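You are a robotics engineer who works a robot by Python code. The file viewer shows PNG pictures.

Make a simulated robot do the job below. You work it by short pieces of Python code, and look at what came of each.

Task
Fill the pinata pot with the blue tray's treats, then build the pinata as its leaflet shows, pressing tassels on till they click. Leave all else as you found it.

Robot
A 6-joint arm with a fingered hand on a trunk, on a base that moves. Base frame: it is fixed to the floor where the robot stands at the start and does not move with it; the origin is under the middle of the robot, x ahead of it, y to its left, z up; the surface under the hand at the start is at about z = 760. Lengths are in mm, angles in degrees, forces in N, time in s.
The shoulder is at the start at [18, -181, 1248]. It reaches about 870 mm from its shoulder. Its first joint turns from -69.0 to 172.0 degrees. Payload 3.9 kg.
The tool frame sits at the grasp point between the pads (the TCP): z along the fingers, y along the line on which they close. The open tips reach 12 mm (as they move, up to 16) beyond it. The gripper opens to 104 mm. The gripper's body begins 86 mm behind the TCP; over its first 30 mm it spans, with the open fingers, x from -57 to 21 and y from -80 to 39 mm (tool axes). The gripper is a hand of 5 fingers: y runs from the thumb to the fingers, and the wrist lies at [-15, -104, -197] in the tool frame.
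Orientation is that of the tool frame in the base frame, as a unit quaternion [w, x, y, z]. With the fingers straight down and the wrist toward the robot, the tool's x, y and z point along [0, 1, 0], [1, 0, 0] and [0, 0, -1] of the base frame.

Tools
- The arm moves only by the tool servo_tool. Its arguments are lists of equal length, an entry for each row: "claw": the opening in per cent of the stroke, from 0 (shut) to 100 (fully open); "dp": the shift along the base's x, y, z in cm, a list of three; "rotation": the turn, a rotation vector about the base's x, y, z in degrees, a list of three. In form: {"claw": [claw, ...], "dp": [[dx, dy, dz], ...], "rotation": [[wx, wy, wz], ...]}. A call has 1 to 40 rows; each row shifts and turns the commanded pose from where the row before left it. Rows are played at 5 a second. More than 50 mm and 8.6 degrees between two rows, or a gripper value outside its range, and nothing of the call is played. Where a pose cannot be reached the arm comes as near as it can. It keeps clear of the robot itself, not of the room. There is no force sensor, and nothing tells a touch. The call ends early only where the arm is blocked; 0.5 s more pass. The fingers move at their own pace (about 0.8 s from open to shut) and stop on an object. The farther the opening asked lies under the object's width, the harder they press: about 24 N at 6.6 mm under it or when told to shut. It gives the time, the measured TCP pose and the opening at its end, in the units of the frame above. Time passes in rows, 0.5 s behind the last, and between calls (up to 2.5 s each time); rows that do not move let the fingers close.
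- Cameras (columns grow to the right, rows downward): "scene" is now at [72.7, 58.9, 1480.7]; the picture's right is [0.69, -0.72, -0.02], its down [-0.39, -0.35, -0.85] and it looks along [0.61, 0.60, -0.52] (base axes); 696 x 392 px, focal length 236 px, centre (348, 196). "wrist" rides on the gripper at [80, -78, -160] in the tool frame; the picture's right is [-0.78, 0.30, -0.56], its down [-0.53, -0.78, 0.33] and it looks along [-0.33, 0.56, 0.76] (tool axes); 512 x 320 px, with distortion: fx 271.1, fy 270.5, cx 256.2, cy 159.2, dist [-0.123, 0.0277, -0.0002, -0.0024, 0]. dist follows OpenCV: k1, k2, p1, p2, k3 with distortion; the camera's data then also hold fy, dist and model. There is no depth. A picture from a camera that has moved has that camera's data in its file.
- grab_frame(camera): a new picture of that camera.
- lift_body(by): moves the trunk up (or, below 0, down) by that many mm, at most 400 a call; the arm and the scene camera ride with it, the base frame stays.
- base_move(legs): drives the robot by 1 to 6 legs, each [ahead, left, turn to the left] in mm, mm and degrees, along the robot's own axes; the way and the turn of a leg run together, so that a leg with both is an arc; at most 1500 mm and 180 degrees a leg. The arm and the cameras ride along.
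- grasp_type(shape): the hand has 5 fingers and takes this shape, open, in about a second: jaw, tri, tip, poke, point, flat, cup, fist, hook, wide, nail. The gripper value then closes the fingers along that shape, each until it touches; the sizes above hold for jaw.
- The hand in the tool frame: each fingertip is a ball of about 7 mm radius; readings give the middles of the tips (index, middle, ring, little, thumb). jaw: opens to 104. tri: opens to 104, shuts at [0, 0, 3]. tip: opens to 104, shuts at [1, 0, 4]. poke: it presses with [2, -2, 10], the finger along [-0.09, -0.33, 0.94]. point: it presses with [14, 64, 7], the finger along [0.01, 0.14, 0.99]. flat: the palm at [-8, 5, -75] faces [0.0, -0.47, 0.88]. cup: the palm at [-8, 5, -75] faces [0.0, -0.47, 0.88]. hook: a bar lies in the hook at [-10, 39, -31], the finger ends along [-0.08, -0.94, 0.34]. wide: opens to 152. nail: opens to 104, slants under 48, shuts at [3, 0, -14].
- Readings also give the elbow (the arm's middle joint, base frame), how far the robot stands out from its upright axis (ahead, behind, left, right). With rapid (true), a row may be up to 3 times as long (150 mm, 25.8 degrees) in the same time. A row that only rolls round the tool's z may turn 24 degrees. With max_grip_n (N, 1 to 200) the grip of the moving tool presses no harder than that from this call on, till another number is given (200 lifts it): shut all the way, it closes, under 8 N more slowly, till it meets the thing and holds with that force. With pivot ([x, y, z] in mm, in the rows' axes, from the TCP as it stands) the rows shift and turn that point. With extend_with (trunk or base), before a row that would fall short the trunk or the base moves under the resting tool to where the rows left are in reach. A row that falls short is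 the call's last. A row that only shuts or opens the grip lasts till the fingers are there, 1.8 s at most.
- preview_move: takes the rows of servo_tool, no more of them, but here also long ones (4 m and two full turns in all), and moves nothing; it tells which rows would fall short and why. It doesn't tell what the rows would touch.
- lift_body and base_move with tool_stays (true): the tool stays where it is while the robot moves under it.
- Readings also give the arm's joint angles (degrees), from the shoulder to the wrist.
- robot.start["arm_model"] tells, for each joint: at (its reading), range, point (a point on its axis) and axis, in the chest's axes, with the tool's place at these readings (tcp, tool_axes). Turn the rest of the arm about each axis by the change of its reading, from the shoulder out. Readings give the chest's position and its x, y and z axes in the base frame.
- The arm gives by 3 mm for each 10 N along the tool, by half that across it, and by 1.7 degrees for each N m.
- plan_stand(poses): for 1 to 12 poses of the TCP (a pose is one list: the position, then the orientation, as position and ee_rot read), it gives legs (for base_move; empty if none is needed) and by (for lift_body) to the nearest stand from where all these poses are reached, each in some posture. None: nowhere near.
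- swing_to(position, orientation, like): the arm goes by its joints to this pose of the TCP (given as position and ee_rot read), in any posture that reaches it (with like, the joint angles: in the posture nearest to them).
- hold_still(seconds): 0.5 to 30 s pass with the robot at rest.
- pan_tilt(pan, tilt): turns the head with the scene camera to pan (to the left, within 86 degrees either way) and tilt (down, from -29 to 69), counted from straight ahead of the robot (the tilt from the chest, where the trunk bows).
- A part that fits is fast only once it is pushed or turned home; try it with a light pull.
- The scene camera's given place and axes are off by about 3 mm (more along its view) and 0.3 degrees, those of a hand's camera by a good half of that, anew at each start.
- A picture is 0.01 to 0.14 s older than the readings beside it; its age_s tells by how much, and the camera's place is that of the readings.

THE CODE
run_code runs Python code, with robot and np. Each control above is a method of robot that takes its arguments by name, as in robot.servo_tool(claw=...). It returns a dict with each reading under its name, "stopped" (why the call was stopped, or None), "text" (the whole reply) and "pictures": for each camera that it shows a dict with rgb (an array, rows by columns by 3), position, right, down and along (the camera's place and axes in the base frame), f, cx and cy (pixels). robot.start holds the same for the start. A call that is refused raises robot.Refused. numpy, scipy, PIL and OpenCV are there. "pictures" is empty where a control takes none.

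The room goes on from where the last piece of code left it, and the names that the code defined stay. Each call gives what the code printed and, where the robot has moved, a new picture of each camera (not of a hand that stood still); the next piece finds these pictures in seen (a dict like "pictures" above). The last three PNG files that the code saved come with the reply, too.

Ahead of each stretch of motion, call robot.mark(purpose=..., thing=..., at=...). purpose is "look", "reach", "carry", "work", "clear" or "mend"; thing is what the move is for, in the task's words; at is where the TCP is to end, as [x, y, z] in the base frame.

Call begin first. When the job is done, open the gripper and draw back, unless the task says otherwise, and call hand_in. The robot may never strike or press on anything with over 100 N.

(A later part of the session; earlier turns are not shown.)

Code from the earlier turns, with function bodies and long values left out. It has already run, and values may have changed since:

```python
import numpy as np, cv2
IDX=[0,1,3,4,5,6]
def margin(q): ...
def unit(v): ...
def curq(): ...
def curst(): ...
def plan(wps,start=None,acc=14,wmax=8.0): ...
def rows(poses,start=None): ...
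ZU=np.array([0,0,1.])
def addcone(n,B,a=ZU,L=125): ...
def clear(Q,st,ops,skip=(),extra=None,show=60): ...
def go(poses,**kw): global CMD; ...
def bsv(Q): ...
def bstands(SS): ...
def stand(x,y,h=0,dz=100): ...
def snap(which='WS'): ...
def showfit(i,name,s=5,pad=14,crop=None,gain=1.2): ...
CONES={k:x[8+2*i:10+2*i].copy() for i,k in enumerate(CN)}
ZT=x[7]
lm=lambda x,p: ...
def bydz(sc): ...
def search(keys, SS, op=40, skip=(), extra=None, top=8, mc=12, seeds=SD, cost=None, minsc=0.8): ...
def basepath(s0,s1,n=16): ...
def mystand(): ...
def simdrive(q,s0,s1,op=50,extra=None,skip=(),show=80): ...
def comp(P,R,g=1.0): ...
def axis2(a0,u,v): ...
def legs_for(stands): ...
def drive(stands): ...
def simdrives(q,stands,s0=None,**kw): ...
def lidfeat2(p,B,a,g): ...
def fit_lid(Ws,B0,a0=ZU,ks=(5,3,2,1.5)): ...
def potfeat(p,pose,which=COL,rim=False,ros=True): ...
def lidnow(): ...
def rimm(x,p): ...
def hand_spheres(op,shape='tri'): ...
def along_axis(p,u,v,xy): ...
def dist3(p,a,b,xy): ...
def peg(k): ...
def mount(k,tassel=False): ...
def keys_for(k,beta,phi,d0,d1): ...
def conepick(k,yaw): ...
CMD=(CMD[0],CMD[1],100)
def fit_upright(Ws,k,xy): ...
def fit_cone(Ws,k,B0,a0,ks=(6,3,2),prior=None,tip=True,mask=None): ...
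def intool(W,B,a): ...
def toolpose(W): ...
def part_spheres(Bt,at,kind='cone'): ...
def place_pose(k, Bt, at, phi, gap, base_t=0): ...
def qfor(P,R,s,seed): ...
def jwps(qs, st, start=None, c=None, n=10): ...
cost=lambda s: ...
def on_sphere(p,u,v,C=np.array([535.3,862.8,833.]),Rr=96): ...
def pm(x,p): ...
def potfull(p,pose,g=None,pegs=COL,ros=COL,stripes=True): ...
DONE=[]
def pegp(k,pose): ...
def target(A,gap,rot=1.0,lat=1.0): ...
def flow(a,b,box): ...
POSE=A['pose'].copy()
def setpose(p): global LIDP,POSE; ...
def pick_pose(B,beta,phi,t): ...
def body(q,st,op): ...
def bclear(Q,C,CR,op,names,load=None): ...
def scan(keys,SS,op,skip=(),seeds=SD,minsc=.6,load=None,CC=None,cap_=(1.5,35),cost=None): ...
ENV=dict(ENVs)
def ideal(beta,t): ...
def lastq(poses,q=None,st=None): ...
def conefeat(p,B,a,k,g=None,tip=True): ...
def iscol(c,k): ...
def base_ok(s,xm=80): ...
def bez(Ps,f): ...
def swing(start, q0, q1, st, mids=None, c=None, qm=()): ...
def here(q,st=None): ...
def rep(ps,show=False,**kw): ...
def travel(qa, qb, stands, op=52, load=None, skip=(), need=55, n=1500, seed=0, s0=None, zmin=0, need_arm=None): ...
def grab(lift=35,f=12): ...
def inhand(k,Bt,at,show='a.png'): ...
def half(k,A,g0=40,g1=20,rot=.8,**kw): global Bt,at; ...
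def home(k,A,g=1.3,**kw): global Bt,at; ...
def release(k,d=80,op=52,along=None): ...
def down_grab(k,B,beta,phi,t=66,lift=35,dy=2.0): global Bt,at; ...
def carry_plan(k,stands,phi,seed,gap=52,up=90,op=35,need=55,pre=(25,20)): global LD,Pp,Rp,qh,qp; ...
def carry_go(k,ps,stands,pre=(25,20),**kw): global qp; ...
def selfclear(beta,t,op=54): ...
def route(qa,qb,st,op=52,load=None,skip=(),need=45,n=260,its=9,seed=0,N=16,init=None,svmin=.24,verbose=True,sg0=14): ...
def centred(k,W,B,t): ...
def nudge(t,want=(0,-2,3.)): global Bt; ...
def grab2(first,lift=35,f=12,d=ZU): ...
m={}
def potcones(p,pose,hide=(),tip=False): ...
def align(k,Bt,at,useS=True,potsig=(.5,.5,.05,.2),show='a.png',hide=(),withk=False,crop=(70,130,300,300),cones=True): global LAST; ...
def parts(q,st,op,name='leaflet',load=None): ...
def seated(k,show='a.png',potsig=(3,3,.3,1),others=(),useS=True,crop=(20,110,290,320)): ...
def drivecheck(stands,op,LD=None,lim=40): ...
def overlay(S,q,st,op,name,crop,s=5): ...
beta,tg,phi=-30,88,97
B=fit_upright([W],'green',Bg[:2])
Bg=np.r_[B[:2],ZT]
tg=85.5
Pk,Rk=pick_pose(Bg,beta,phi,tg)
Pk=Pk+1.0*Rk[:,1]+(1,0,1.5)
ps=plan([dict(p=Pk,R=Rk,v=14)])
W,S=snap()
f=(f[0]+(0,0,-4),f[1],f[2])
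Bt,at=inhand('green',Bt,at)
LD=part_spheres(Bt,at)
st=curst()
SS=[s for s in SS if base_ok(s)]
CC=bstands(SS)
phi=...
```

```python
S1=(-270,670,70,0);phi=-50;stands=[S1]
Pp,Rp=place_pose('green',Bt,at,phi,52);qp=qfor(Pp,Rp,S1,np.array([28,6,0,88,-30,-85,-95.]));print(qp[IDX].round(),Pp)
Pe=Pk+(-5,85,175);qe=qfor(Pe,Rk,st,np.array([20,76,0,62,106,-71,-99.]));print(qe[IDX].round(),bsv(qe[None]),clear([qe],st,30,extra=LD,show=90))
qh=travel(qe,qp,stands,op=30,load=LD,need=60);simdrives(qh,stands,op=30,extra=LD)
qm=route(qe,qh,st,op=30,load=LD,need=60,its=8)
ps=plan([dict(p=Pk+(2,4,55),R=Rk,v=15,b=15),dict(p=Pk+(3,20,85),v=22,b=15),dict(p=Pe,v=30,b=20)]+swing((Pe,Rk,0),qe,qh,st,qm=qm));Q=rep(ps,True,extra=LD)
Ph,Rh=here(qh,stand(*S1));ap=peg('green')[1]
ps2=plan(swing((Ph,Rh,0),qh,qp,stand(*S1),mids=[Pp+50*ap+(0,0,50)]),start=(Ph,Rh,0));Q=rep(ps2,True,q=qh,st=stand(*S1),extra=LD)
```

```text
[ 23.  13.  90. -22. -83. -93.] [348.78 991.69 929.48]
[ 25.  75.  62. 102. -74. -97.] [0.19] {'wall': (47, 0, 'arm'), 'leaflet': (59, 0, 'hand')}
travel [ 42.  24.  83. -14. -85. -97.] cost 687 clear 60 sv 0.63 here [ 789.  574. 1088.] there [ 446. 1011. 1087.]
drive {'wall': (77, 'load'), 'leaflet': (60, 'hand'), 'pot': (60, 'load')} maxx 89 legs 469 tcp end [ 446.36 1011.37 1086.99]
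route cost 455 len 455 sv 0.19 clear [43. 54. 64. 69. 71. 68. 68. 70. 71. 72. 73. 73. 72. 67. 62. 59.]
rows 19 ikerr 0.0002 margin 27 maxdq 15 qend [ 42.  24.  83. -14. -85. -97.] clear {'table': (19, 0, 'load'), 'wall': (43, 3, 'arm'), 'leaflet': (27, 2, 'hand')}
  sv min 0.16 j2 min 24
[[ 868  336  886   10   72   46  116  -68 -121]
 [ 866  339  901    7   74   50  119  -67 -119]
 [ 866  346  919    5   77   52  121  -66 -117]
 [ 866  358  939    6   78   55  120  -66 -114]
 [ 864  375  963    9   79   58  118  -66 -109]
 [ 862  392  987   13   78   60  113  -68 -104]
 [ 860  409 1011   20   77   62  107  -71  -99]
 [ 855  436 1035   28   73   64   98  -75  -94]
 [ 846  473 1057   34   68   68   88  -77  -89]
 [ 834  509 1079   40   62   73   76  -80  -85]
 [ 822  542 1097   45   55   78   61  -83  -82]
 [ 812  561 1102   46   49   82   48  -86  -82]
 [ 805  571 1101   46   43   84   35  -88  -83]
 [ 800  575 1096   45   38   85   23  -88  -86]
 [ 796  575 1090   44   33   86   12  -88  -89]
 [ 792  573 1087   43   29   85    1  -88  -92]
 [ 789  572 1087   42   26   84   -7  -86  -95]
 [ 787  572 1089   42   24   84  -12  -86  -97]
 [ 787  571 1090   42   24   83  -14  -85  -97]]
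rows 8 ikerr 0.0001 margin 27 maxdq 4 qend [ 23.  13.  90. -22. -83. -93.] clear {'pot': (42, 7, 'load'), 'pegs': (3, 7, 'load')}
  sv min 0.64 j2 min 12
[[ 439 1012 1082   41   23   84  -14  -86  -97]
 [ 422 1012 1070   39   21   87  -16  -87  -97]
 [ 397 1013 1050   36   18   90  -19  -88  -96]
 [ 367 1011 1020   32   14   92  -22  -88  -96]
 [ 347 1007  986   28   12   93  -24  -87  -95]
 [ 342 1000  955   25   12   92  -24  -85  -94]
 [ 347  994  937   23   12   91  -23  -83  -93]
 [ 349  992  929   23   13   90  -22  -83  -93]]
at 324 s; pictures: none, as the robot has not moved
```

```python
go(ps)
Bt,at=inhand('green',Bt,at,show=None);LD=part_spheres(Bt,at)
drivecheck([S1],30,LD);drive([S1[:3]])
st=curst();q0=curq();Pp,Rp=place_pose('green',Bt,at,phi,52);qp=qfor(Pp,Rp,st,qp)
ps=plan(swing(CMD,q0,qp,st,mids=[Pp+50*ap+(0,0,50)]));ps[-1]=(Pp,Rp,0);Q=rep(ps,extra=LD);go(ps)
A=align('green',Bt,at,potsig=(1,1,.2,.4),withk=True,crop=(20,110,290,300),useS=False)
```

```text
t 329.2 at [ 783.1  571.8 1088.9] err [-3.54  0.3  -0.68] rot [0.06 0.08 0.08] grip 19.1
n/med px [(74, 0.14)]
in tool [43.3  -0.83 82.79] [-0.504, -0.022, -0.863] world axis [-0.771, 0.458, 0.442] sd [0.6  0.35 0.27 0.91 0.29]
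drive clear {'wall': 77, 'leaflet': 59, 'c_yellow': 99, 'pot': 60}
base [-265.8, 668.9, 69.9] tcp [448.6, 1002.0, 1087.9] t 332.6 grip 19.3
rows 8 ikerr 0.0001 margin 27 maxdq 4 qend [ 24.  11.  89. -24. -83. -94.] clear {'pot': (42, 7, 'load'), 'pegs': (3, 7, 'load')}
  sv min 0.64 j2 min 10
t 334.5 at [346.4 992.5 931.5] err [0.11 0.97 0.04] rot [-0.42 -0.11  0.25] grip 19.3
n/med px [(225, 0.25)]
gap 56.0 lat [ 0.39  0.8  -0.33] |0.9| tilt [ 0.81  1.4  -0.33] sd [0.96 0.78 0.44 1.06 0.22] pot [536.36 859.22  -0.05  24.43] in tool [41.55 -2.53 83.48] [-0.491, 0.002, -0.871]
at 335 s; pictures: scene, wrist, a.png
```

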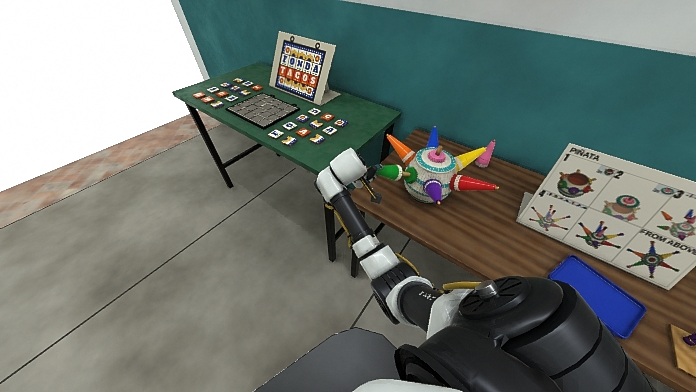

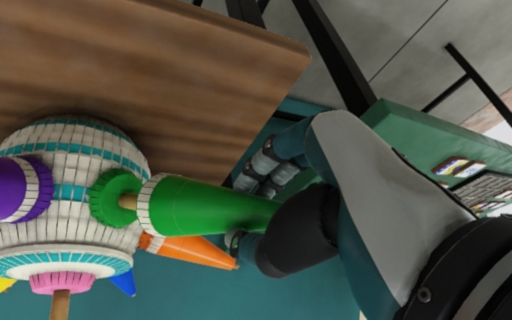

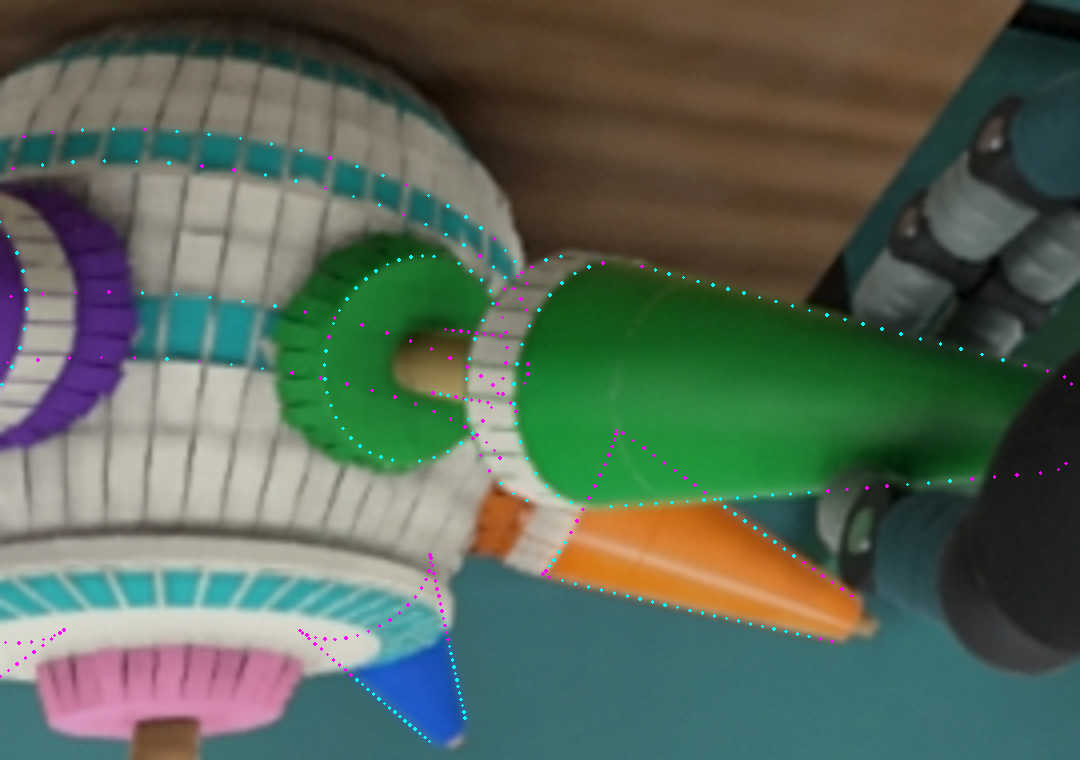

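```python
A2=align('green',A['Bt'],A['at'],potsig=(1,1,.2,.4),withk=True,crop=(20,110,290,300))
```

```text
n/med px [(223, 0.24), (380, 0.17)]
gap 57.1 lat [-0.02  0.27 -0.38] |0.5| tilt [ 0.63  1.14 -0.33] sd [0.81 0.72 0.39 0.92 0.19] pot [536.1  859.06  -0.04  24.35] in tool [41.63 -2.67 82.39] [-0.493, -0.004, -0.87]
at 335 s; pictures: a.png
```

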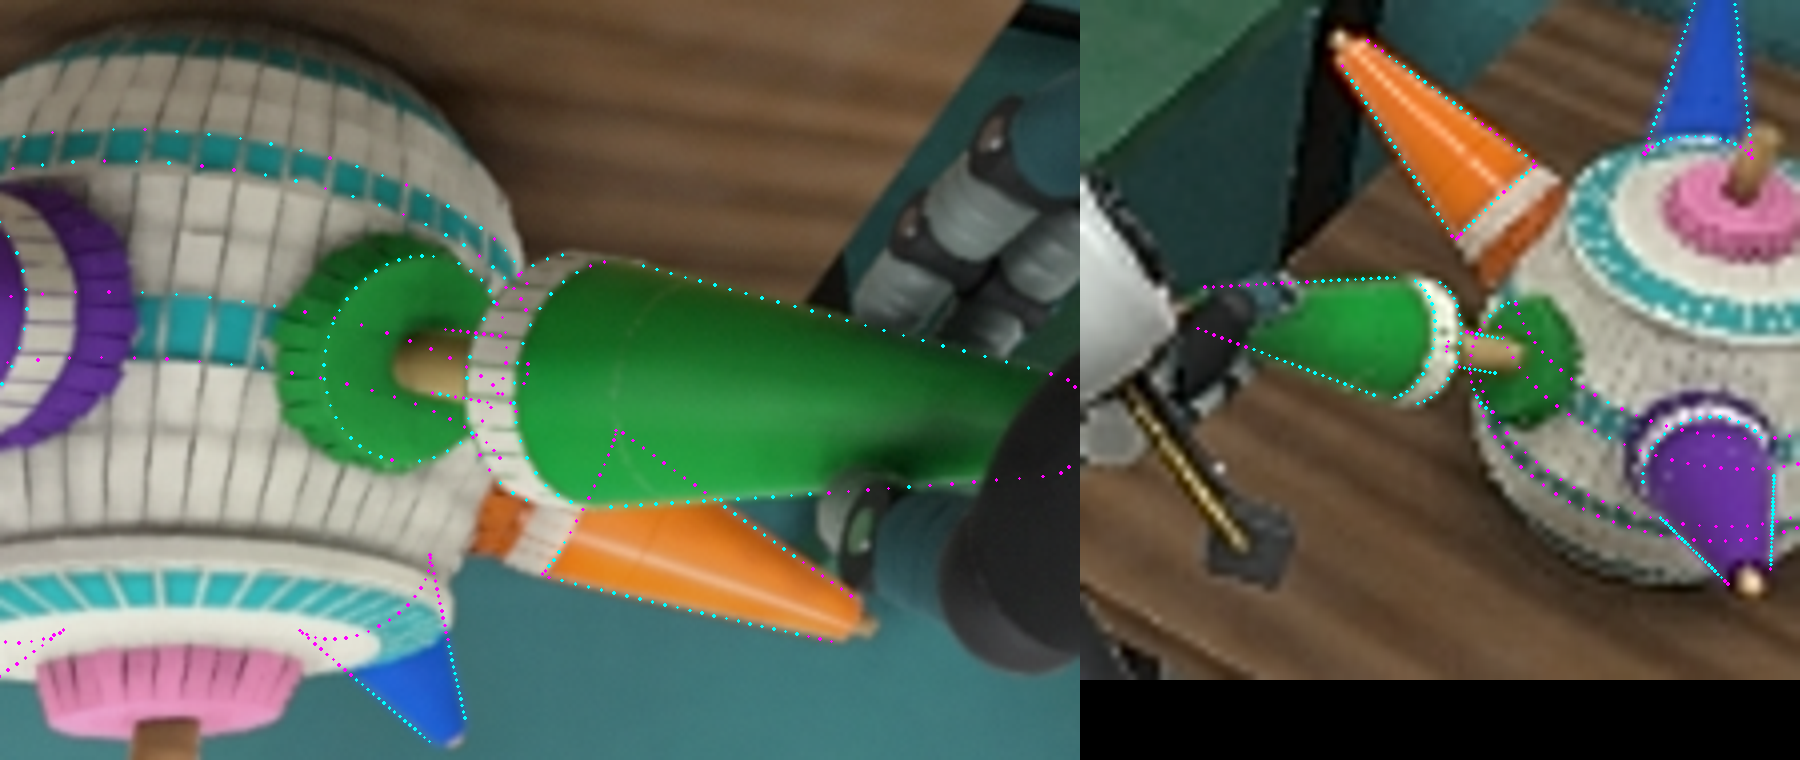

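```python
A=half('green',A2,crop=(20,110,290,300))
if np.linalg.norm(A['lat'])<1.6 and A['gap']<23: A=home('green',A,g=1.5,crop=(20,110,290,300))
```

```text
rows 6 ikerr 0.0002 margin 32 maxdq 2 qend [ 21.  17.  89. -18. -81. -92.] clear {}
t 336.2 at [373.3 972.1 917.6] err [-1.14  0.43 -0.27] rot [-0.06 -0.15  0.04] grip 19.3
n/med px [(202, 0.2), (349, 0.21)]
gap 19.9 lat [ 0.4   0.6  -0.06] |0.7| tilt [ 0.32  1.05 -0.78] sd [0.72 0.53 0.34 0.87 0.18] pot [535.54 858.71   0.    24.08] in tool [41.16 -3.88 82.25] [-0.481, 0.007, -0.877]
t 337.3 at [387.6 964.6 910.6] err [-0.69  2.72 -0.21] rot [ 0.14 -0.28  0.31] grip 19.4
n/med px [(182, 0.18), (361, 0.23)]
gap 2.4 lat [ 0.67  1.09 -0.2 ] |1.3| tilt [-0.52  0.29 -1.27] sd [0.87 0.82 0.36 0.82 0.18] pot [536.27 859.83   0.01  24.14] in tool [41.01 -3.16 81.97] [-0.476, -0.005, -0.88]
at 337 s; pictures: scene, wrist, a.png
```

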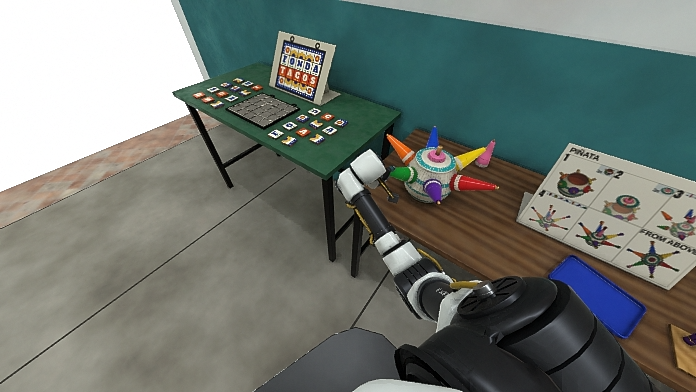

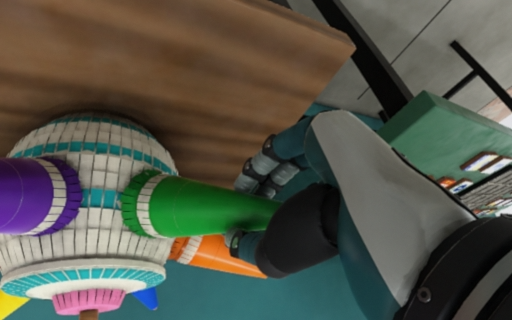

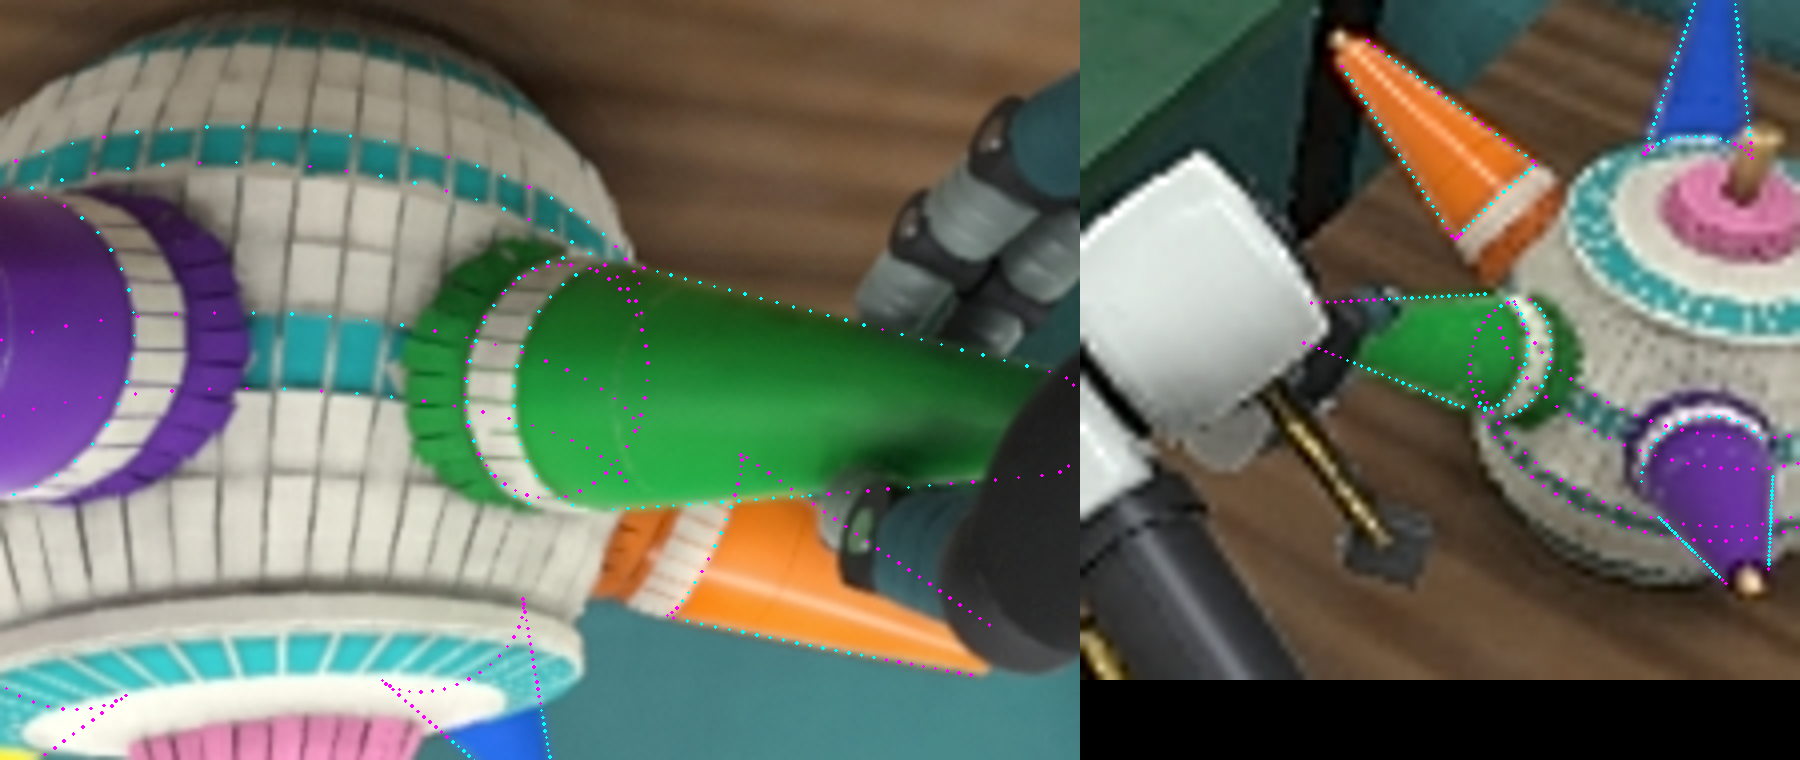

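```python
mount('green');setpose((A['pose']+POSE)/2)
Bk=np.r_[CONES['pink'],ZT];addcone('c_pink',Bk,ZU,129)
SS=[(x,y,h,0) for x in range(-280,81,40) for y in range(450,1101,50) for h in range(0,81,10)];SS=[s for s in SS if base_ok(s)];CC=bstands(SS)
for beta in (0,-60,-75):
    Bi,ai=ideal(beta,66)
    for phi in (-60,-30,0,30,60,90):
        P,R=pick_pose(Bk,beta,phi,66)
        o=scan([(P,R),(P+(0,0,100),R)],SS,52,skip=('c_pink','tassels'),CC=CC,cap_=(1.3,40),cost=lambda s:.0002*np.hypot(s[0]+50,s[1]-700))
        if o and o[0][0]>.6: print('pick',beta,phi,o[:2])
    for phi in (-60,-30,0,30,60,90):
        keys=[place_pose('pink',Bi,ai,phi,g) for g in (70,2)]
        o=scan(keys,SS,52,skip=('tassels',),CC=CC,cap_=(1.3,35),cost=lambda s:.0002*np.hypot(s[0]-50,s[1]-750))
        if o and o[0][0]>.6: print('place',beta,phi,o[:2])
```

```text
pick 0 -60 [(0.75, 1.01, 40, 'wall', (80, 750, 50, 0), [47, 28, 33, -18, -82, 92]), (0.58, 0.78, 40, 'wall', (80, 700, 60, 0), [38, 35, 41, -9, -88, 97])]
pick 0 -30 [(0.98, 1.32, 41, 'c_yellow', (40, 750, 60, 0), [22, 46, 54, 7, -70, 73]), (0.97, 1.34, 40, 'c_yellow', (80, 650, 50, 0), [45, 22, 41, -19, -71, 71])]
pick 0 0 [(0.95, 1.28, 40, 'wall', (80, 750, 30, 0), [49, 13, 40, -6, -54, 25]), (0.91, 1.45, 37, 'c_yellow', (40, 800, 50, 0), [25, 44, 56, 21, -55, 33])]
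pick 0 30 [(0.88, 1.29, 35, 'wall', (40, 650, 60, 0), [26, 48, 54, 39, -51, 6]), (0.87, 1.77, 35, 'wall', (80, 700, 50, 0), [25, 41, 65, 34, -57, 5])]
pick 0 60 [(0.76, 1.12, 31, 'wall', (80, 700, 50, 0), [36, 44, 49, 59, -63, -42]), (0.76, 1.08, 31, 'wall', (80, 750, 50, 0), [31, 49, 51, 67, -63, -45])]
place 0 -60 [(0.92, 1.29, 35, 'pot', (-240, 900, 60, 0), [-24, 114, 84, 83, -85, 123]), (0.89, 1.27, 35, 'pot', (-240, 1100, 30, 0), [69, 28, 44, -23, -96, 60])]
place 0 -30 [(0.95, 1.33, 35, 'pot', (-200, 700, 40, 0), [72, 2, 41, -33, -95, 60]), (0.95, 1.31, 35, 'pot', (-200, 800, 30, 0), [68, 0, 50, -32, -95, 51])]
place 0 0 [(0.95, 1.56, 36, 'pot', (-200, 700, 40, 0), [64, 6, 60, -18, -92, 30]), (0.95, 1.52, 36, 'pot', (-200, 800, 30, 0), [63, 4, 65, -14, -92, 22])]
place 0 30 [(0.96, 1.31, 36, 'pot', (-160, 800, 50, 0), [32, 53, 104, 41, -95, 27]), (0.95, 1.47, 36, 'pot', (-160, 650, 40, 0), [61, 5, 70, -2, -93, 6])]
place 0 60 [(0.97, 1.33, 36, 'pot', (-80, 650, 60, 0), [30, 53, 111, 53, -94, 17]), (0.97, 1.31, 36, 'pot', (-80, 850, 40, 0), [30, 56, 114, 67, -92, 4])]
place 0 90 [(0.97, 1.37, 36, 'pot', (-40, 850, 40, 0), [30, 60, 111, 89, -93, -21]), (0.97, 1.44, 36, 'pot', (-80, 650, 60, 0), [35, 56, 101, 74, -93, -14])]
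place -60 -60 [(0.8, 1.21, 29, 'pot', (-160, 900, 30, 0), [62, -2, 40, -68, -96, 10]), (0.8, 1.34, 29, 'pot', (-160, 950, 30, 0), [57, 3, 51, -65, -95, 4])]
place -60 -30 [(0.84, 1.11, 30, 'pot', (-40, 800, 50, 0), [31, -1, 103, -66, -98, -23]), (0.83, 1.28, 30, 'pot', (-80, 750, 50, 0), [39, -1, 87, -66, -95, -16])]
place -60 0 [(0.85, 1.56, 30, 'pot', (-40, 700, 60, 0), [24, 4, 116, -49, -91, -35]), (0.84, 1.41, 30, 'pot', (-80, 750, 50, 0), [27, 1, 112, -44, -84, -39])]
place -60 30 [(0.84, 1.36, 30, 'pot', (-80, 750, 40, 0), [24, 0, 123, -9, -80, -65]), (0.84, 1.35, 30, 'pot', (-80, 700, 50, 0), [22, 9, 124, -12, -81, -54])]
place -60 60 [(0.85, 1.25, 30, 'pot', (-40, 800, 20, 0), [27, 2, 125, 38, -90, -88]), (0.84, 1.56, 30, 'pot', (-80, 750, 30, 0), [28, 12, 121, 37, -81, -82])]
place -60 90 [(0.86, 1.14, 30, 'pot', (40, 750, 20, 0), [28, 7, 126, 68, -98, -96]), (0.85, 1.27, 30, 'pot', (0, 750, 20, 0), [33, 9, 117, 69, -96, -100])]
place -75 -60 [(0.79, 1.16, 29, 'pot', (-160, 850, 40, 0), [59, 4, 36, -76, -98, 7]), (0.79, 1.14, 29, 'pot', (-80, 950, 30, 0), [41, -3, 71, -82, -95, -11])]
place -75 -30 [(0.76, 1.19, 27, 'c_green', (40, 800, 60, 0), [15, -2, 116, -83, -97, -30]), (0.76, 1.22, 27, 'c_green', (0, 750, 60, 0), [23, 0, 103, -80, -97, -25])]
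place -75 0 [(0.83, 1.36, 29, 'pot', (-40, 700, 60, 0), [17, 0, 114, -61, -76, -37]), (0.83, 1.53, 29, 'pot', (0, 650, 70, 0), [15, 3, 116, -65, -84, -33])]
place -75 30 [(0.74, 1.21, 26, 'c_purple', (-80, 750, 40, 0), [15, -2, 125, -12, -61, -75]), (0.74, 1.33, 26, 'c_purple', (-80, 700, 50, 0), [13, 7, 124, -19, -62, -61])]
place -75 60 [(0.82, 1.39, 29, 'pot', (-80, 750, 30, 0), [19, 15, 123, 42, -63, -94]), (0.82, 1.4, 29, 'pot', (-40, 850, 10, 0), [22, 2, 123, 51, -77, -108])]
place -75 90 [(0.76, 1.2, 26, 'c_red', (40, 750, 20, 0), [20, 15, 126, 78, -80, -111]), (0.76, 1.78, 26, 'c_red', (0, 750, 20, 0), [26, 15, 117, 81, -80, -115])]
at 337 s; pictures: none, as the robot has not moved
```

```python
beta,phi,tg=0,5,66;S1=(60,770,48,0);st1=stand(*S1)
Pk,Rk=pick_pose(Bk,beta,phi,tg);qk=qfor(Pk,Rk,S1,np.array([25,42,0,62,25,-56,25.]));print(qk[IDX].round(),bsv(qk[None]),clear([qk],st1,54))
qpre=qfor(Pk+(0,0,88),Rk,S1,qk);print(qpre[IDX].round(),bsv(qpre[None]))
st=curst();P0,R0,_=CMD
s0,s1,qr=release('green',60,op=50,along=unit(-R0[:,2]+1.0*peg('green')[1]))
qh=travel(qr,qpre,[S1],need=60);simdrives(qh,[S1],op=52)
qm1=route(qr,qh,st,need=70,n=150,its=6)
ps=[s0]+plan([dict(p=s1[0],b=12)]+swing(s1,qr,qh,st,qm=qm1,c=52),start=s0);Q=rep(ps,True)
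qm=route(qh,qpre,st1,need=55,n=150,its=6)
Ph,Rh=here(qh,st1);ps2=plan(swing((Ph,Rh,52),qh,qpre,st1,qm=qm),start=(Ph,Rh,52));Q=rep(ps2,True,q=qh,st=st1)
```

```text
[ 26.  40.  61.  19. -58.  30.] [0.43] {'table': (58, 0, 'hand'), 'wall': (39, 0, 'hand'), 'c_pink': (7, 0, 'hand'), 'c_yellow': (38, 0, 'arm'), 'c_red': (35, 0, 'arm')}
[ 26.  47.  73.  24. -70.  32.] [0.45]
travel [ 36.  40.  85.  25. -87.  26.] cost 724 clear 62 sv 0.50 here [ 414.  998. 1002.] there [813. 822. 999.]
drive {'c_green': (63, 'hand'), 'pot': (60, 'hand'), 'c_orange': (75, 'hand'), 'c_blue': (62, 'hand'), 'c_red': (74, 'arm')} maxx 60 legs 390 tcp end [813.2  821.63 999.19]
route cost 601 len 586 sv 0.50 clear [30. 39. 55. 68. 77. 82. 84. 85. 85. 85. 86. 86. 84. 82. 77. 72.]
rows 22 ikerr 0.0002 margin 19 maxdq 8 qend [ 36.  40.  85.  25. -87.  26.] clear {'pegs': (48, 0, 'hand'), 'c_green': (4, 0, 'hand')}
  sv min 0.50 j2 min 11
[[ 388  962  911   20   20   88  -15  -80  -91]
 [ 380  965  914   21   19   89  -16  -81  -91]
 [ 360  973  922   21   16   91  -19  -83  -92]
 [ 334  987  935   23   12   93  -22  -86  -92]
 [ 330 1002  946   27   11   92  -18  -89  -87]
 [ 327 1015  958   30   12   91  -15  -91  -81]
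 [ 327 1025  971   33   13   90  -12  -93  -75]
 [ 328 1030  982   36   14   90   -9  -95  -68]
 [ 333 1032  993   37   16   90   -5  -95  -61]
 [ 340 1031 1001   39   18   90   -2  -96  -54]
 [ 348 1028 1007   39   20   90    0  -95  -46]
 [ 357 1023 1012   39   23   90    3  -95  -38]
 [ 367 1017 1015   39   26   90    6  -94  -31]
 [ 377 1011 1017   38   28   90    8  -93  -23]
 [ 386 1006 1017   38   31   90   11  -92  -15]
 [ 394 1001 1016   37   33   89   14  -91   -7]
 [ 400  997 1015   36   36   89   16  -89    1]
 [ 405  995 1012   36   37   88   19  -88    8]
 [ 409  994 1008   36   39   87   21  -88   16]
 [ 410  995 1005   36   40   86   23  -87   21]
 [ 410  996 1002   36   40   85   24  -87   25]
 [ 410  996 1001   36   40   85   25  -87   26]]
route cost 195 len 195 sv 0.45 clear [72. 73. 72. 72. 72. 71. 71. 70. 70. 70. 70. 67. 62. 56. 47. 30.]
rows 7 ikerr 0.0001 margin 29 maxdq 5 qend [ 26.  47.  73.  24. -70.  32.] clear {'wall': (39, 6, 'hand'), 'c_pink': (30, 6, 'hand')}
  sv min 0.45 j2 min 41
[[815 819 998  35  41  85  25 -86  28]
 [819 815 993  33  42  86  24 -83  31]
 [831 798 970  30  42  84  23 -79  32]
 [843 769 947  28  44  80  23 -75  32]
 [851 744 931  27  45  77  23 -72  32]
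 [856 728 922  26  46  74  24 -71  32]
 [858 722 918  26  47  73  24 -70  32]]
at 337 s; pictures: none, as the robot has not moved
```

```python
robot.mark(purpose='clear',thing='green cone',at=[float(v) for v in s1[0]])
go(ps[:4])
pose,W,S=seated('green');DONE.append('green');setpose((pose+POSE)/2)
```

```text
t 339.5 at [334.9 988.3 934.7] err [ 0.52  1.31 -0.1 ] rot [-0.54 -0.08 -0.01] grip 52.4
n/med px [(226, 0.2), (380, 0.19)]
gap 1.7 lat [ 0.21  0.3  -0.01] el 24.2 az 143.5 sd [0.96 0.85 0.49 0.45 0.13] pot [535.12 859.03  -0.02  24.11]
at 339 s; pictures: scene, wrist, a.png
```

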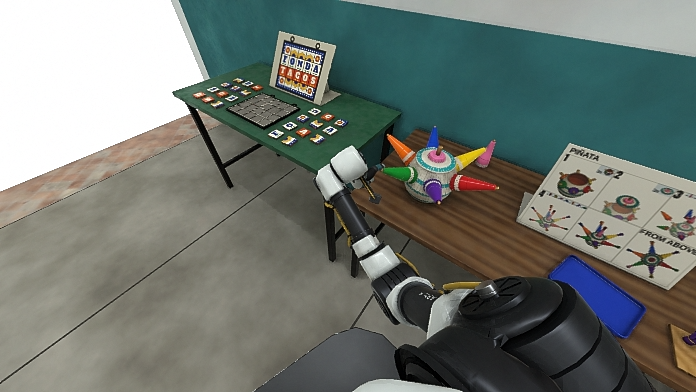

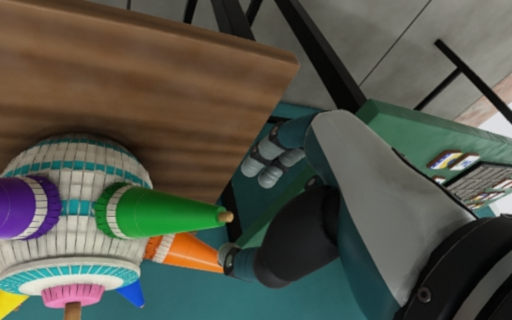

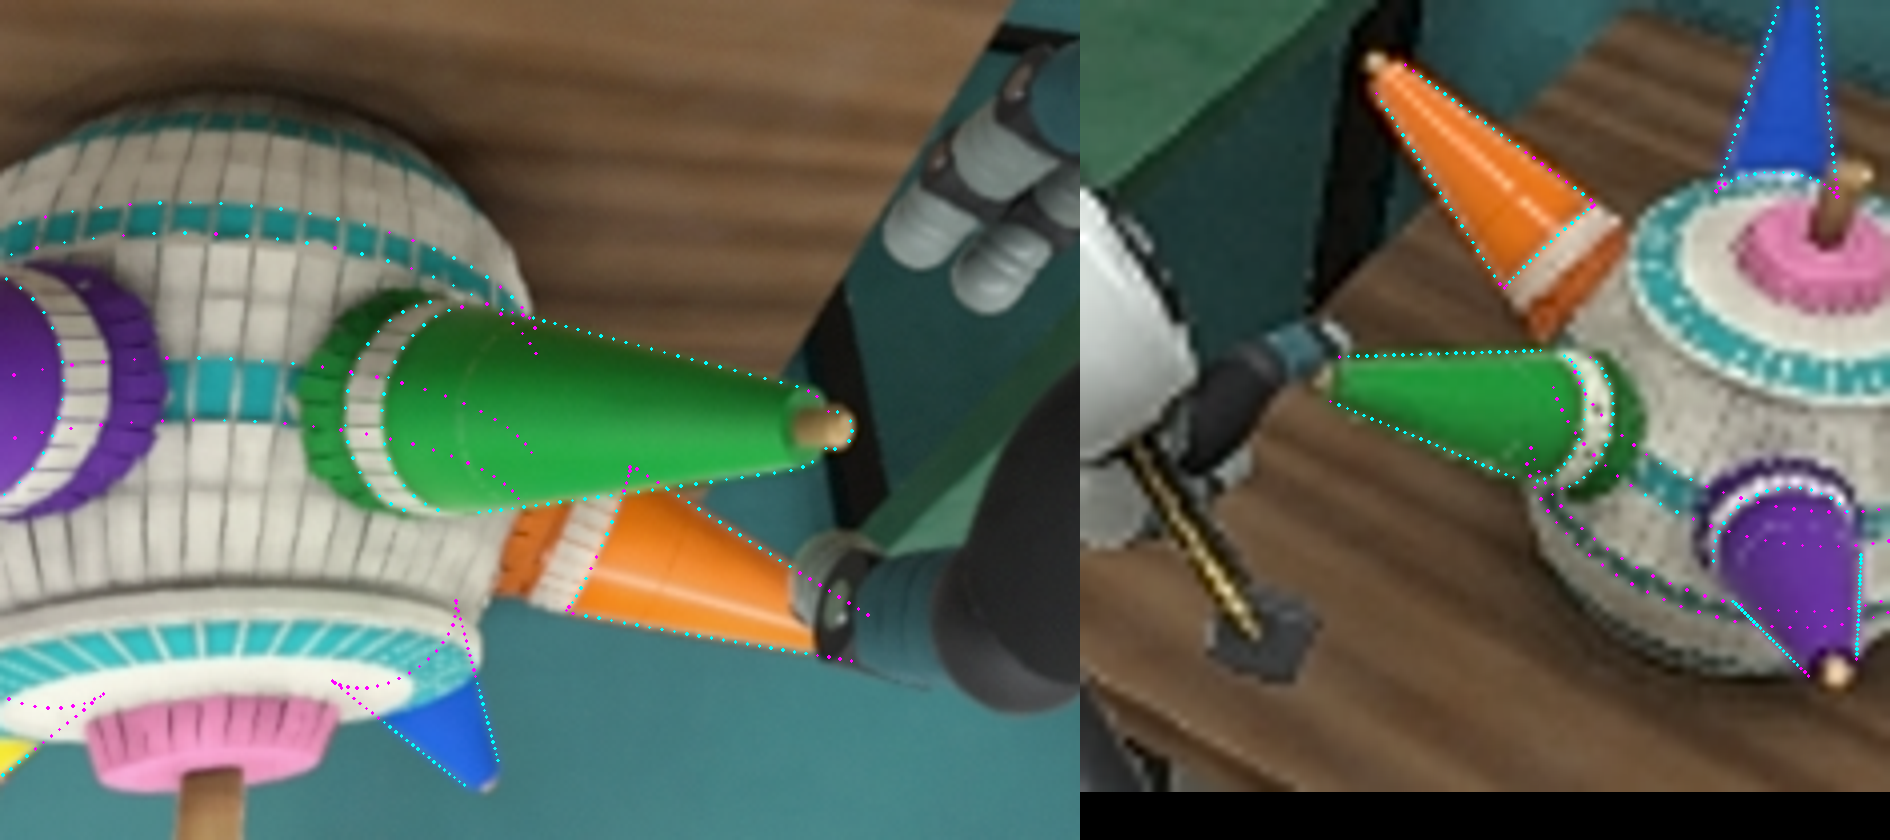

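```python
robot.mark(purpose='reach',thing='pink cone',at=[float(v) for v in Pk])
go(ps[4:]);drivecheck([S1],54);drive([S1[:3]])
st=curst();q0=curq();qpre=qfor(Pk+(0,0,88),Rk,st,qpre)
ps=plan([dict(p=Pk+(-8,15,125),R=Rk,b=40),dict(p=Pk+(0,0,88))]);Q=rep(ps);go(ps)
W,S=snap();B=fit_upright([W],'pink',Bk[:2]);print(B);showfit(0,'a.png',5)
qk=qfor(*pick_pose(np.r_[B[:2],ZT],beta,phi,tg),st,qpre);print(clear([qk],st,54))
```

```text
t 343.3 at [ 409.8  996.7 1000.7] err [-0.4   0.27 -0.58] rot [-0.28  0.24  0.09] grip 53.3
drive clear {'c_green': 64, 'pot': 62, 'pegs': 98, 'c_orange': 78, 'c_purple': 96, 'c_blue': 65, 'c_red': 76, 'c_yellow': 117, 'wall': 86}
base [57.8, 765.6, 47.7] tcp [810.1, 817.2, 1001.9] t 346.3 grip 53.3
rows 6 ikerr 0.0001 margin 28 maxdq 5 qend [ 28.  45.  72.  22. -70.  31.] clear {'wall': (39, 5, 'hand'), 'c_pink': (30, 5, 'hand')}
  sv min 0.45 j2 min 41
t 348.0 at [858.7 722.  914.6] err [ 0.35  0.39 -3.17] rot [-0.01  0.16  0.27] grip 53.3
n/med px [(90, 0.12)]
[857.39 721.35 760.85]
{'table': (58, 0, 'hand'), 'wall': (40, 0, 'hand'), 'c_pink': (7, 0, 'hand'), 'c_yellow': (39, 0, 'arm'), 'c_red': (36, 0, 'arm')}
at 348 s; pictures: scene, wrist, a.png
```

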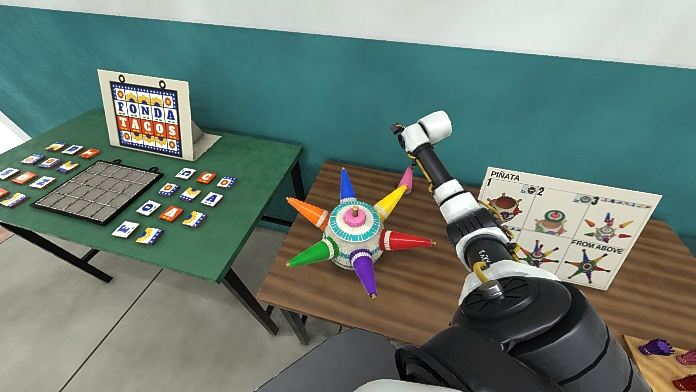

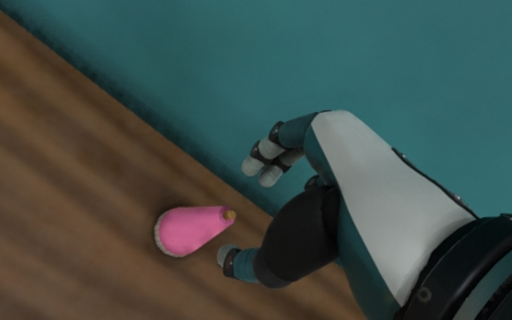

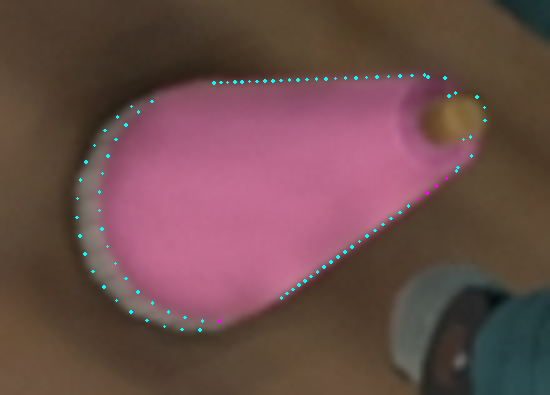

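```python
down_grab('pink',B,beta,phi,dy=1.5)
LD=part_spheres(Bt,at);here_=mystand()
SS=[(x,y,h,0) for x in range(-160,61,20) for y in range(650,901,25) for h in (30,40,48,55)];SS=[s for s in SS if base_ok(s)]+[here_];CC=bstands(SS)
for ph in (30,45,60,75,90,105):
    keys=[place_pose('pink',Bt,at,ph,g) for g in (70,2)]
    print(ph,scan(keys,SS,52,skip=('tassels',),CC=CC,cap_=(1.3,35),cost=lambda s:.0005*np.hypot(s[0]-here_[0],s[1]-here_[1])+.002*abs(s[2]-48))[:2])
```

```text
rows 5 ikerr 0.0001 margin 46 maxdq 4 qend [ 27.  39.  59.  18. -57.  29.] clear {'table': (58, 4, 'hand'), 'wall': (39, 4, 'hand'), 'c_pink': (8, 4, 'hand'), 'c_yellow': (39, 4, 'arm'), 'c_red': (36, 4, 'arm')}
  sv min 0.41 j2 min 39
t 349.5 at [858.7 721.  828. ] err [-0.18 -0.49 -1.77] rot [-0.01  0.16  0.27] grip 53.3
n/med px [(47, 0.18)]
base [859.37 721.27 761.8 ] [-0.006, -0.001, 1.0] grasp in tool [-0.09 -0.84  2.09]
t 352.2 at [858.7 721.5 863.7] err [-0.18  0.01 -1.07] rot [-0.01  0.16  0.27] grip 29.1
[[9.0, 19.7, 4.1], [-8.8, 21.2, 4.2], [-24.9, -5.0, -64.5], [-36.6, -6.2, -70.0], [0.1, -24.2, 2.5]]
n/med px [(60, 0.14)]
in tool [-0.71 -2.3  67.81] [0.006, -0.002, -1.0] world axis [-0.002, 0.007, 1.0] sd [0.35 0.29 1.15 0.66 0.66]
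30 [(0.89, 1.32, 35, 'pot', (-160, 825, 48, 0), [31, 55, 105, 44, -94, 27]), (0.87, 1.29, 35, 'pot', (-160, 750, 55, 0), [31, 54, 104, 39, -96, 31])]
45 [(0.9, 1.38, 35, 'pot', (-140, 800, 48, 0), [31, 55, 106, 52, -92, 16]), (0.89, 1.44, 35, 'pot', (-160, 800, 48, 0), [36, 51, 100, 50, -93, 11])]
60 [(0.92, 1.36, 35, 'pot', (-100, 775, 48, 0), [31, 55, 110, 61, -92, 8]), (0.91, 1.41, 35, 'pot', (-120, 775, 48, 0), [34, 52, 105, 59, -94, 3])]
75 [(0.95, 1.31, 35, 'pot', (-40, 750, 48, 0), [29, 54, 118, 69, -94, 3]), (0.94, 1.3, 35, 'pot', (-60, 750, 48, 0), [32, 52, 113, 68, -95, -1])]
90 [(0.96, 1.37, 35, 'pot', (-20, 750, 48, 0), [30, 56, 117, 80, -94, -9]), (0.94, 1.38, 35, 'pot', (-60, 775, 48, 0), [31, 60, 109, 84, -92, -17])]
105 [(0.98, 1.3, 35, 'pot', (20, 750, 48, 0), [30, 57, 120, 90, -96, -18]), (0.96, 1.36, 35, 'pot', (-20, 775, 48, 0), [30, 62, 112, 94, -94, -26])]
at 352 s; pictures: scene, wrist, a.png
```

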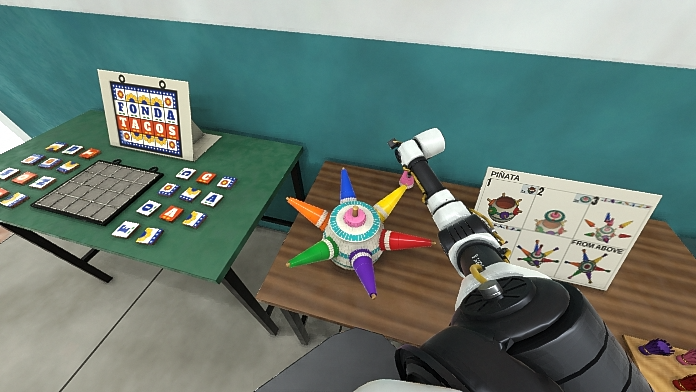

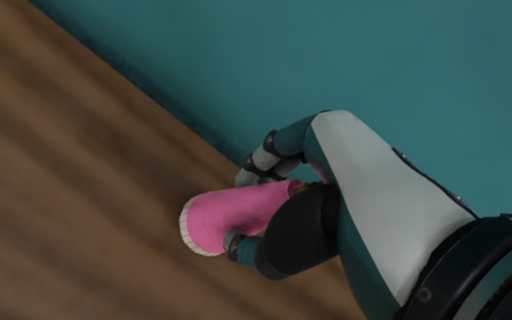

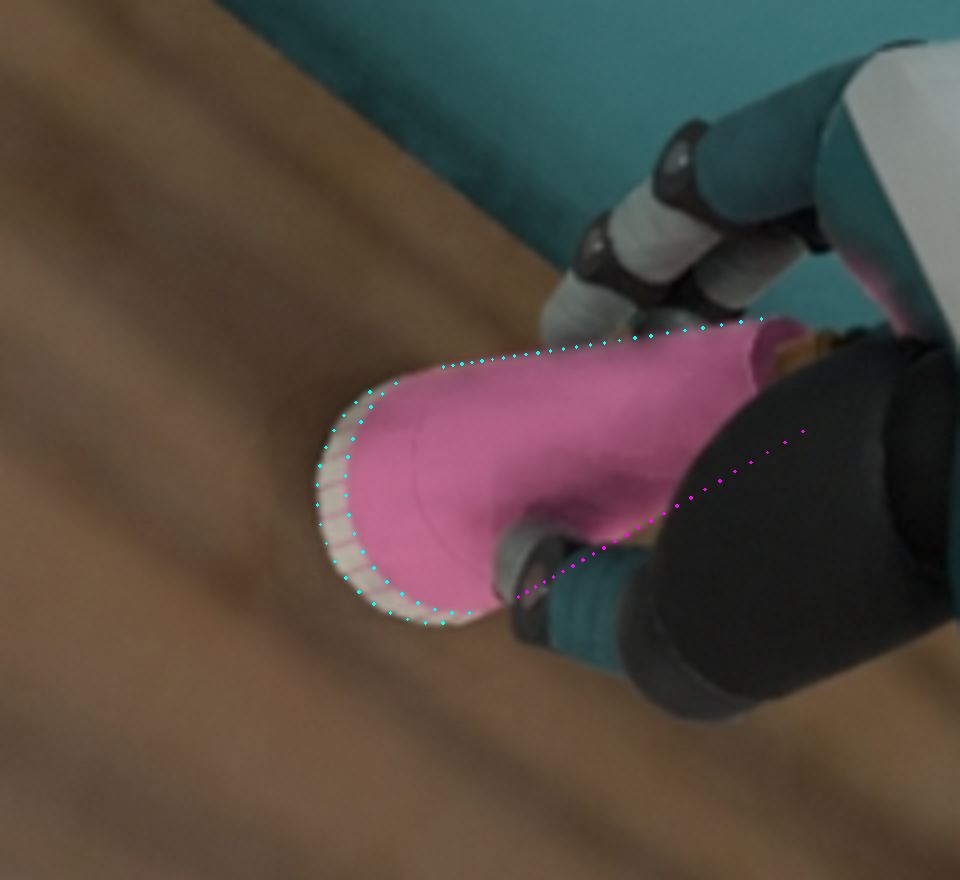

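```python
st=curst();q0=curq()
for ph in (95,105,115,125,135):
    o=[];q=np.array([30,57,0,120,90,-96,-18.])
    for g in (2,55,85):
        try:
            q=qfor(*place_pose('pink',Bt,at,ph,g),st,q);o.append((q[IDX].round().astype(int).tolist(),round(float(bsv(q[None])[0]),2),round(margin(q))))
        except AssertionError: o.append('x')
    print(ph,o)
```

```text
95 [([0, 80, 133, 85, -59, -6], 0.08, 11), ([8, 86, 133, 94, -60, -4], 0.05, 11), ([17, 81, 132, 96, -70, -3], 0.1, 12)]
105 [([8, 70, 129, 90, -73, -19], 0.19, 15), ([17, 73, 129, 96, -77, -15], 0.18, 15), ([23, 71, 128, 99, -82, -13], 0.2, 16)]
115 [([14, 63, 125, 94, -84, -29], 0.28, 19), ([22, 65, 125, 99, -88, -25], 0.27, 19), ([28, 64, 124, 102, -93, -22], 0.29, 20)]
125 [([19, 57, 121, 96, -94, -38], 0.35, 21), ([27, 59, 121, 101, -98, -33], 0.36, 17), ([33, 58, 120, 104, -102, -30], 0.37, 13)]
135 [([24, 51, 117, 97, -104, -46], 0.42, 11), ([31, 53, 117, 103, -108, -40], 0.43, 7), ([36, 53, 117, 106, -111, -36], 0.44, 4)]
at 352 s; pictures: none, as the robot has not moved
```

```python
phi=120
Pp,Rp=place_pose('pink',Bt,at,phi,52);qp=qfor(Pp,Rp,st,np.array([24,62,0,123,100,-93,-29.]))
wp=swing(CMD,q0,qp,st,mids=[CMD[0]+(-10,0,190),Pp+(60,-25,70)])
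ps=plan(wp);ps[-1]=(Pp,Rp,0);Q=rep(ps,True,extra=LD)
m=clear(Q[:-4],st,35,extra=LD,skip=('table',));print(m);assert min(v[0] for v in m.values())>20 and bsv(Q).min()>.2
go(ps)
A=align('pink',Bt,at,potsig=(1,1,.2,.4),withk=True,crop=(80,130,330,320))
```

```text
rows 18 ikerr 0.0787 margin 21 maxdq 14 qend [ 24.  62. 123. 100. -93. -29.] clear {'table': (31, 0, 'load'), 'wall': (46, 0, 'hand'), 'pot': (3, 17, 'load'), 'c_yellow': (44, 5, 'load'), 'c_red': (58, 0, 'arm')}
  sv min 0.00 j2 min 43
[[ 858  722  874   26   43   67   22  -64   29]
 [ 854  723  897   25   46   71   27  -66   27]
 [ 844  727  931   23   51   78   36  -69   25]
 [ 824  735  969   19   58   85   48  -70   23]
 [ 800  745 1000   14   67   92   59  -67   22]
 [ 773  757 1025    6   79   99   72  -59   22]
 [ 745  769 1045   -1   91  102   86  -50   18]
 [ 716  782 1061   -1   95  106   93  -48   12]
 [ 688  794 1073    0   98  109   99  -49    6]
 [ 661  806 1082    1   99  112  104  -49   -1]
 [ 635  818 1087    3   99  115  107  -51   -7]
 [ 611  828 1089    7   96  117  109  -55  -13]
 [ 589  838 1088    6   97  120  113  -54  -19]
 [ 570  846 1085   14   83  122  106  -68  -20]
 [ 553  854 1078   20   73  123  102  -80  -23]
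 [ 542  858 1072   23   67  123  101  -87  -26]
 [ 536  861 1067   24   63  123  100  -91  -28]
 [ 534  862 1065   24   62  123  100  -93  -29]]
{'wall': (45, 0, 'hand'), 'pot': (30, 13, 'load'), 'c_yellow': (44, 5, 'load'), 'c_red': (58, 0, 'arm')}
Traceback (most recent call last):
  File "code194", line 5, in <module>
    m=clear(Q[:-4],st,35,extra=LD,skip=('table',));print(m);assert min(v[0] for v in m.values())>20 and bsv(Q).min()>.2
                                                                   ^^^^^^^^^^^^^^^^^^^^^^^^^^^^^^^^^^^^^^^^^^^^^^^^^^^^
AssertionError
at 352 s; pictures: none, as the robot has not moved
```

```python
qp2=qfor(Pp+(0,0,25),Rp,st,qp)
qm=route(q0,qp2,st,op=35,load=LD,need=45,its=9,svmin=.27)
ps=plan(swing(CMD,q0,qp2,st,qm=qm)[:-1]+[dict(p=Pp+(0,0,25),R=Rp,b=12),dict(p=Pp,v=15)]);Q=rep(ps,True,extra=LD)
```

```text
route cost 813 len 813 sv 0.32 clear [24. 42. 61. 71. 70. 59. 51. 48. 52. 62. 73. 84. 80. 68. 39. 28.]
rows 18 ikerr 0.0001 margin 19 maxdq 6 qend [ 24.  62. 123. 100. -93. -29.] clear {'table': (26, 0, 'load'), 'wall': (47, 0, 'hand'), 'pot': (3, 17, 'load'), 'c_yellow': (48, 6, 'load'), 'c_red': (55, 0, 'arm')}
  sv min 0.32 j2 min 42
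[[ 855  725  870   27   42   66   21  -64   28]
 [ 847  734  882   26   43   70   25  -67   25]
 [ 835  747  903   26   45   75   31  -71   20]
 [ 820  760  928   26   47   80   37  -75   15]
 [ 804  772  953   26   49   84   42  -78   10]
 [ 789  783  978   26   51   89   47  -81    5]
 [ 771  793 1001   27   53   93   53  -84    0]
 [ 753  804 1021   27   55   97   58  -87   -4]
 [ 732  814 1039   28   56  101   63  -89   -7]
 [ 709  824 1054   28   58  104   68  -90  -11]
 [ 684  834 1065   29   59  108   74  -92  -14]
 [ 657  843 1074   29   60  111   79  -93  -17]
 [ 627  851 1081   29   60  114   85  -94  -20]
 [ 596  857 1085   29   61  117   91  -95  -23]
 [ 565  860 1088   29   61  120   97  -95  -25]
 [ 541  861 1088   29   61  122  101  -96  -27]
 [ 534  862 1073   26   62  123  101  -94  -28]
 [ 534  862 1065   24   62  123  100  -93  -29]]
at 352 s; pictures: none, as the robot has not moved
```

```python
go(ps)
A=align('pink',Bt,at,potsig=(1,1,.2,.4),withk=True,crop=(80,130,330,320))
```

```text
t 357.0 at [ 534.9  863.3 1063.5] err [ 0.91  1.55 -1.01] rot [-0.01  0.26 -0.21] grip 29.3
n/med px [(376, 0.24), (523, 0.2)]
gap 50.9 lat [-1.61  2.37  0.  ] |2.9| tilt [-0.26 -0.11  0.  ] sd [0.62 0.64 0.53 0.31 0.23] pot [534.81 859.57   0.05  24.27] in tool [-0.68 -2.06 68.1 ] [0.008, -0.003, -1.0]
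at 357 s; pictures: scene, wrist, a.png
```

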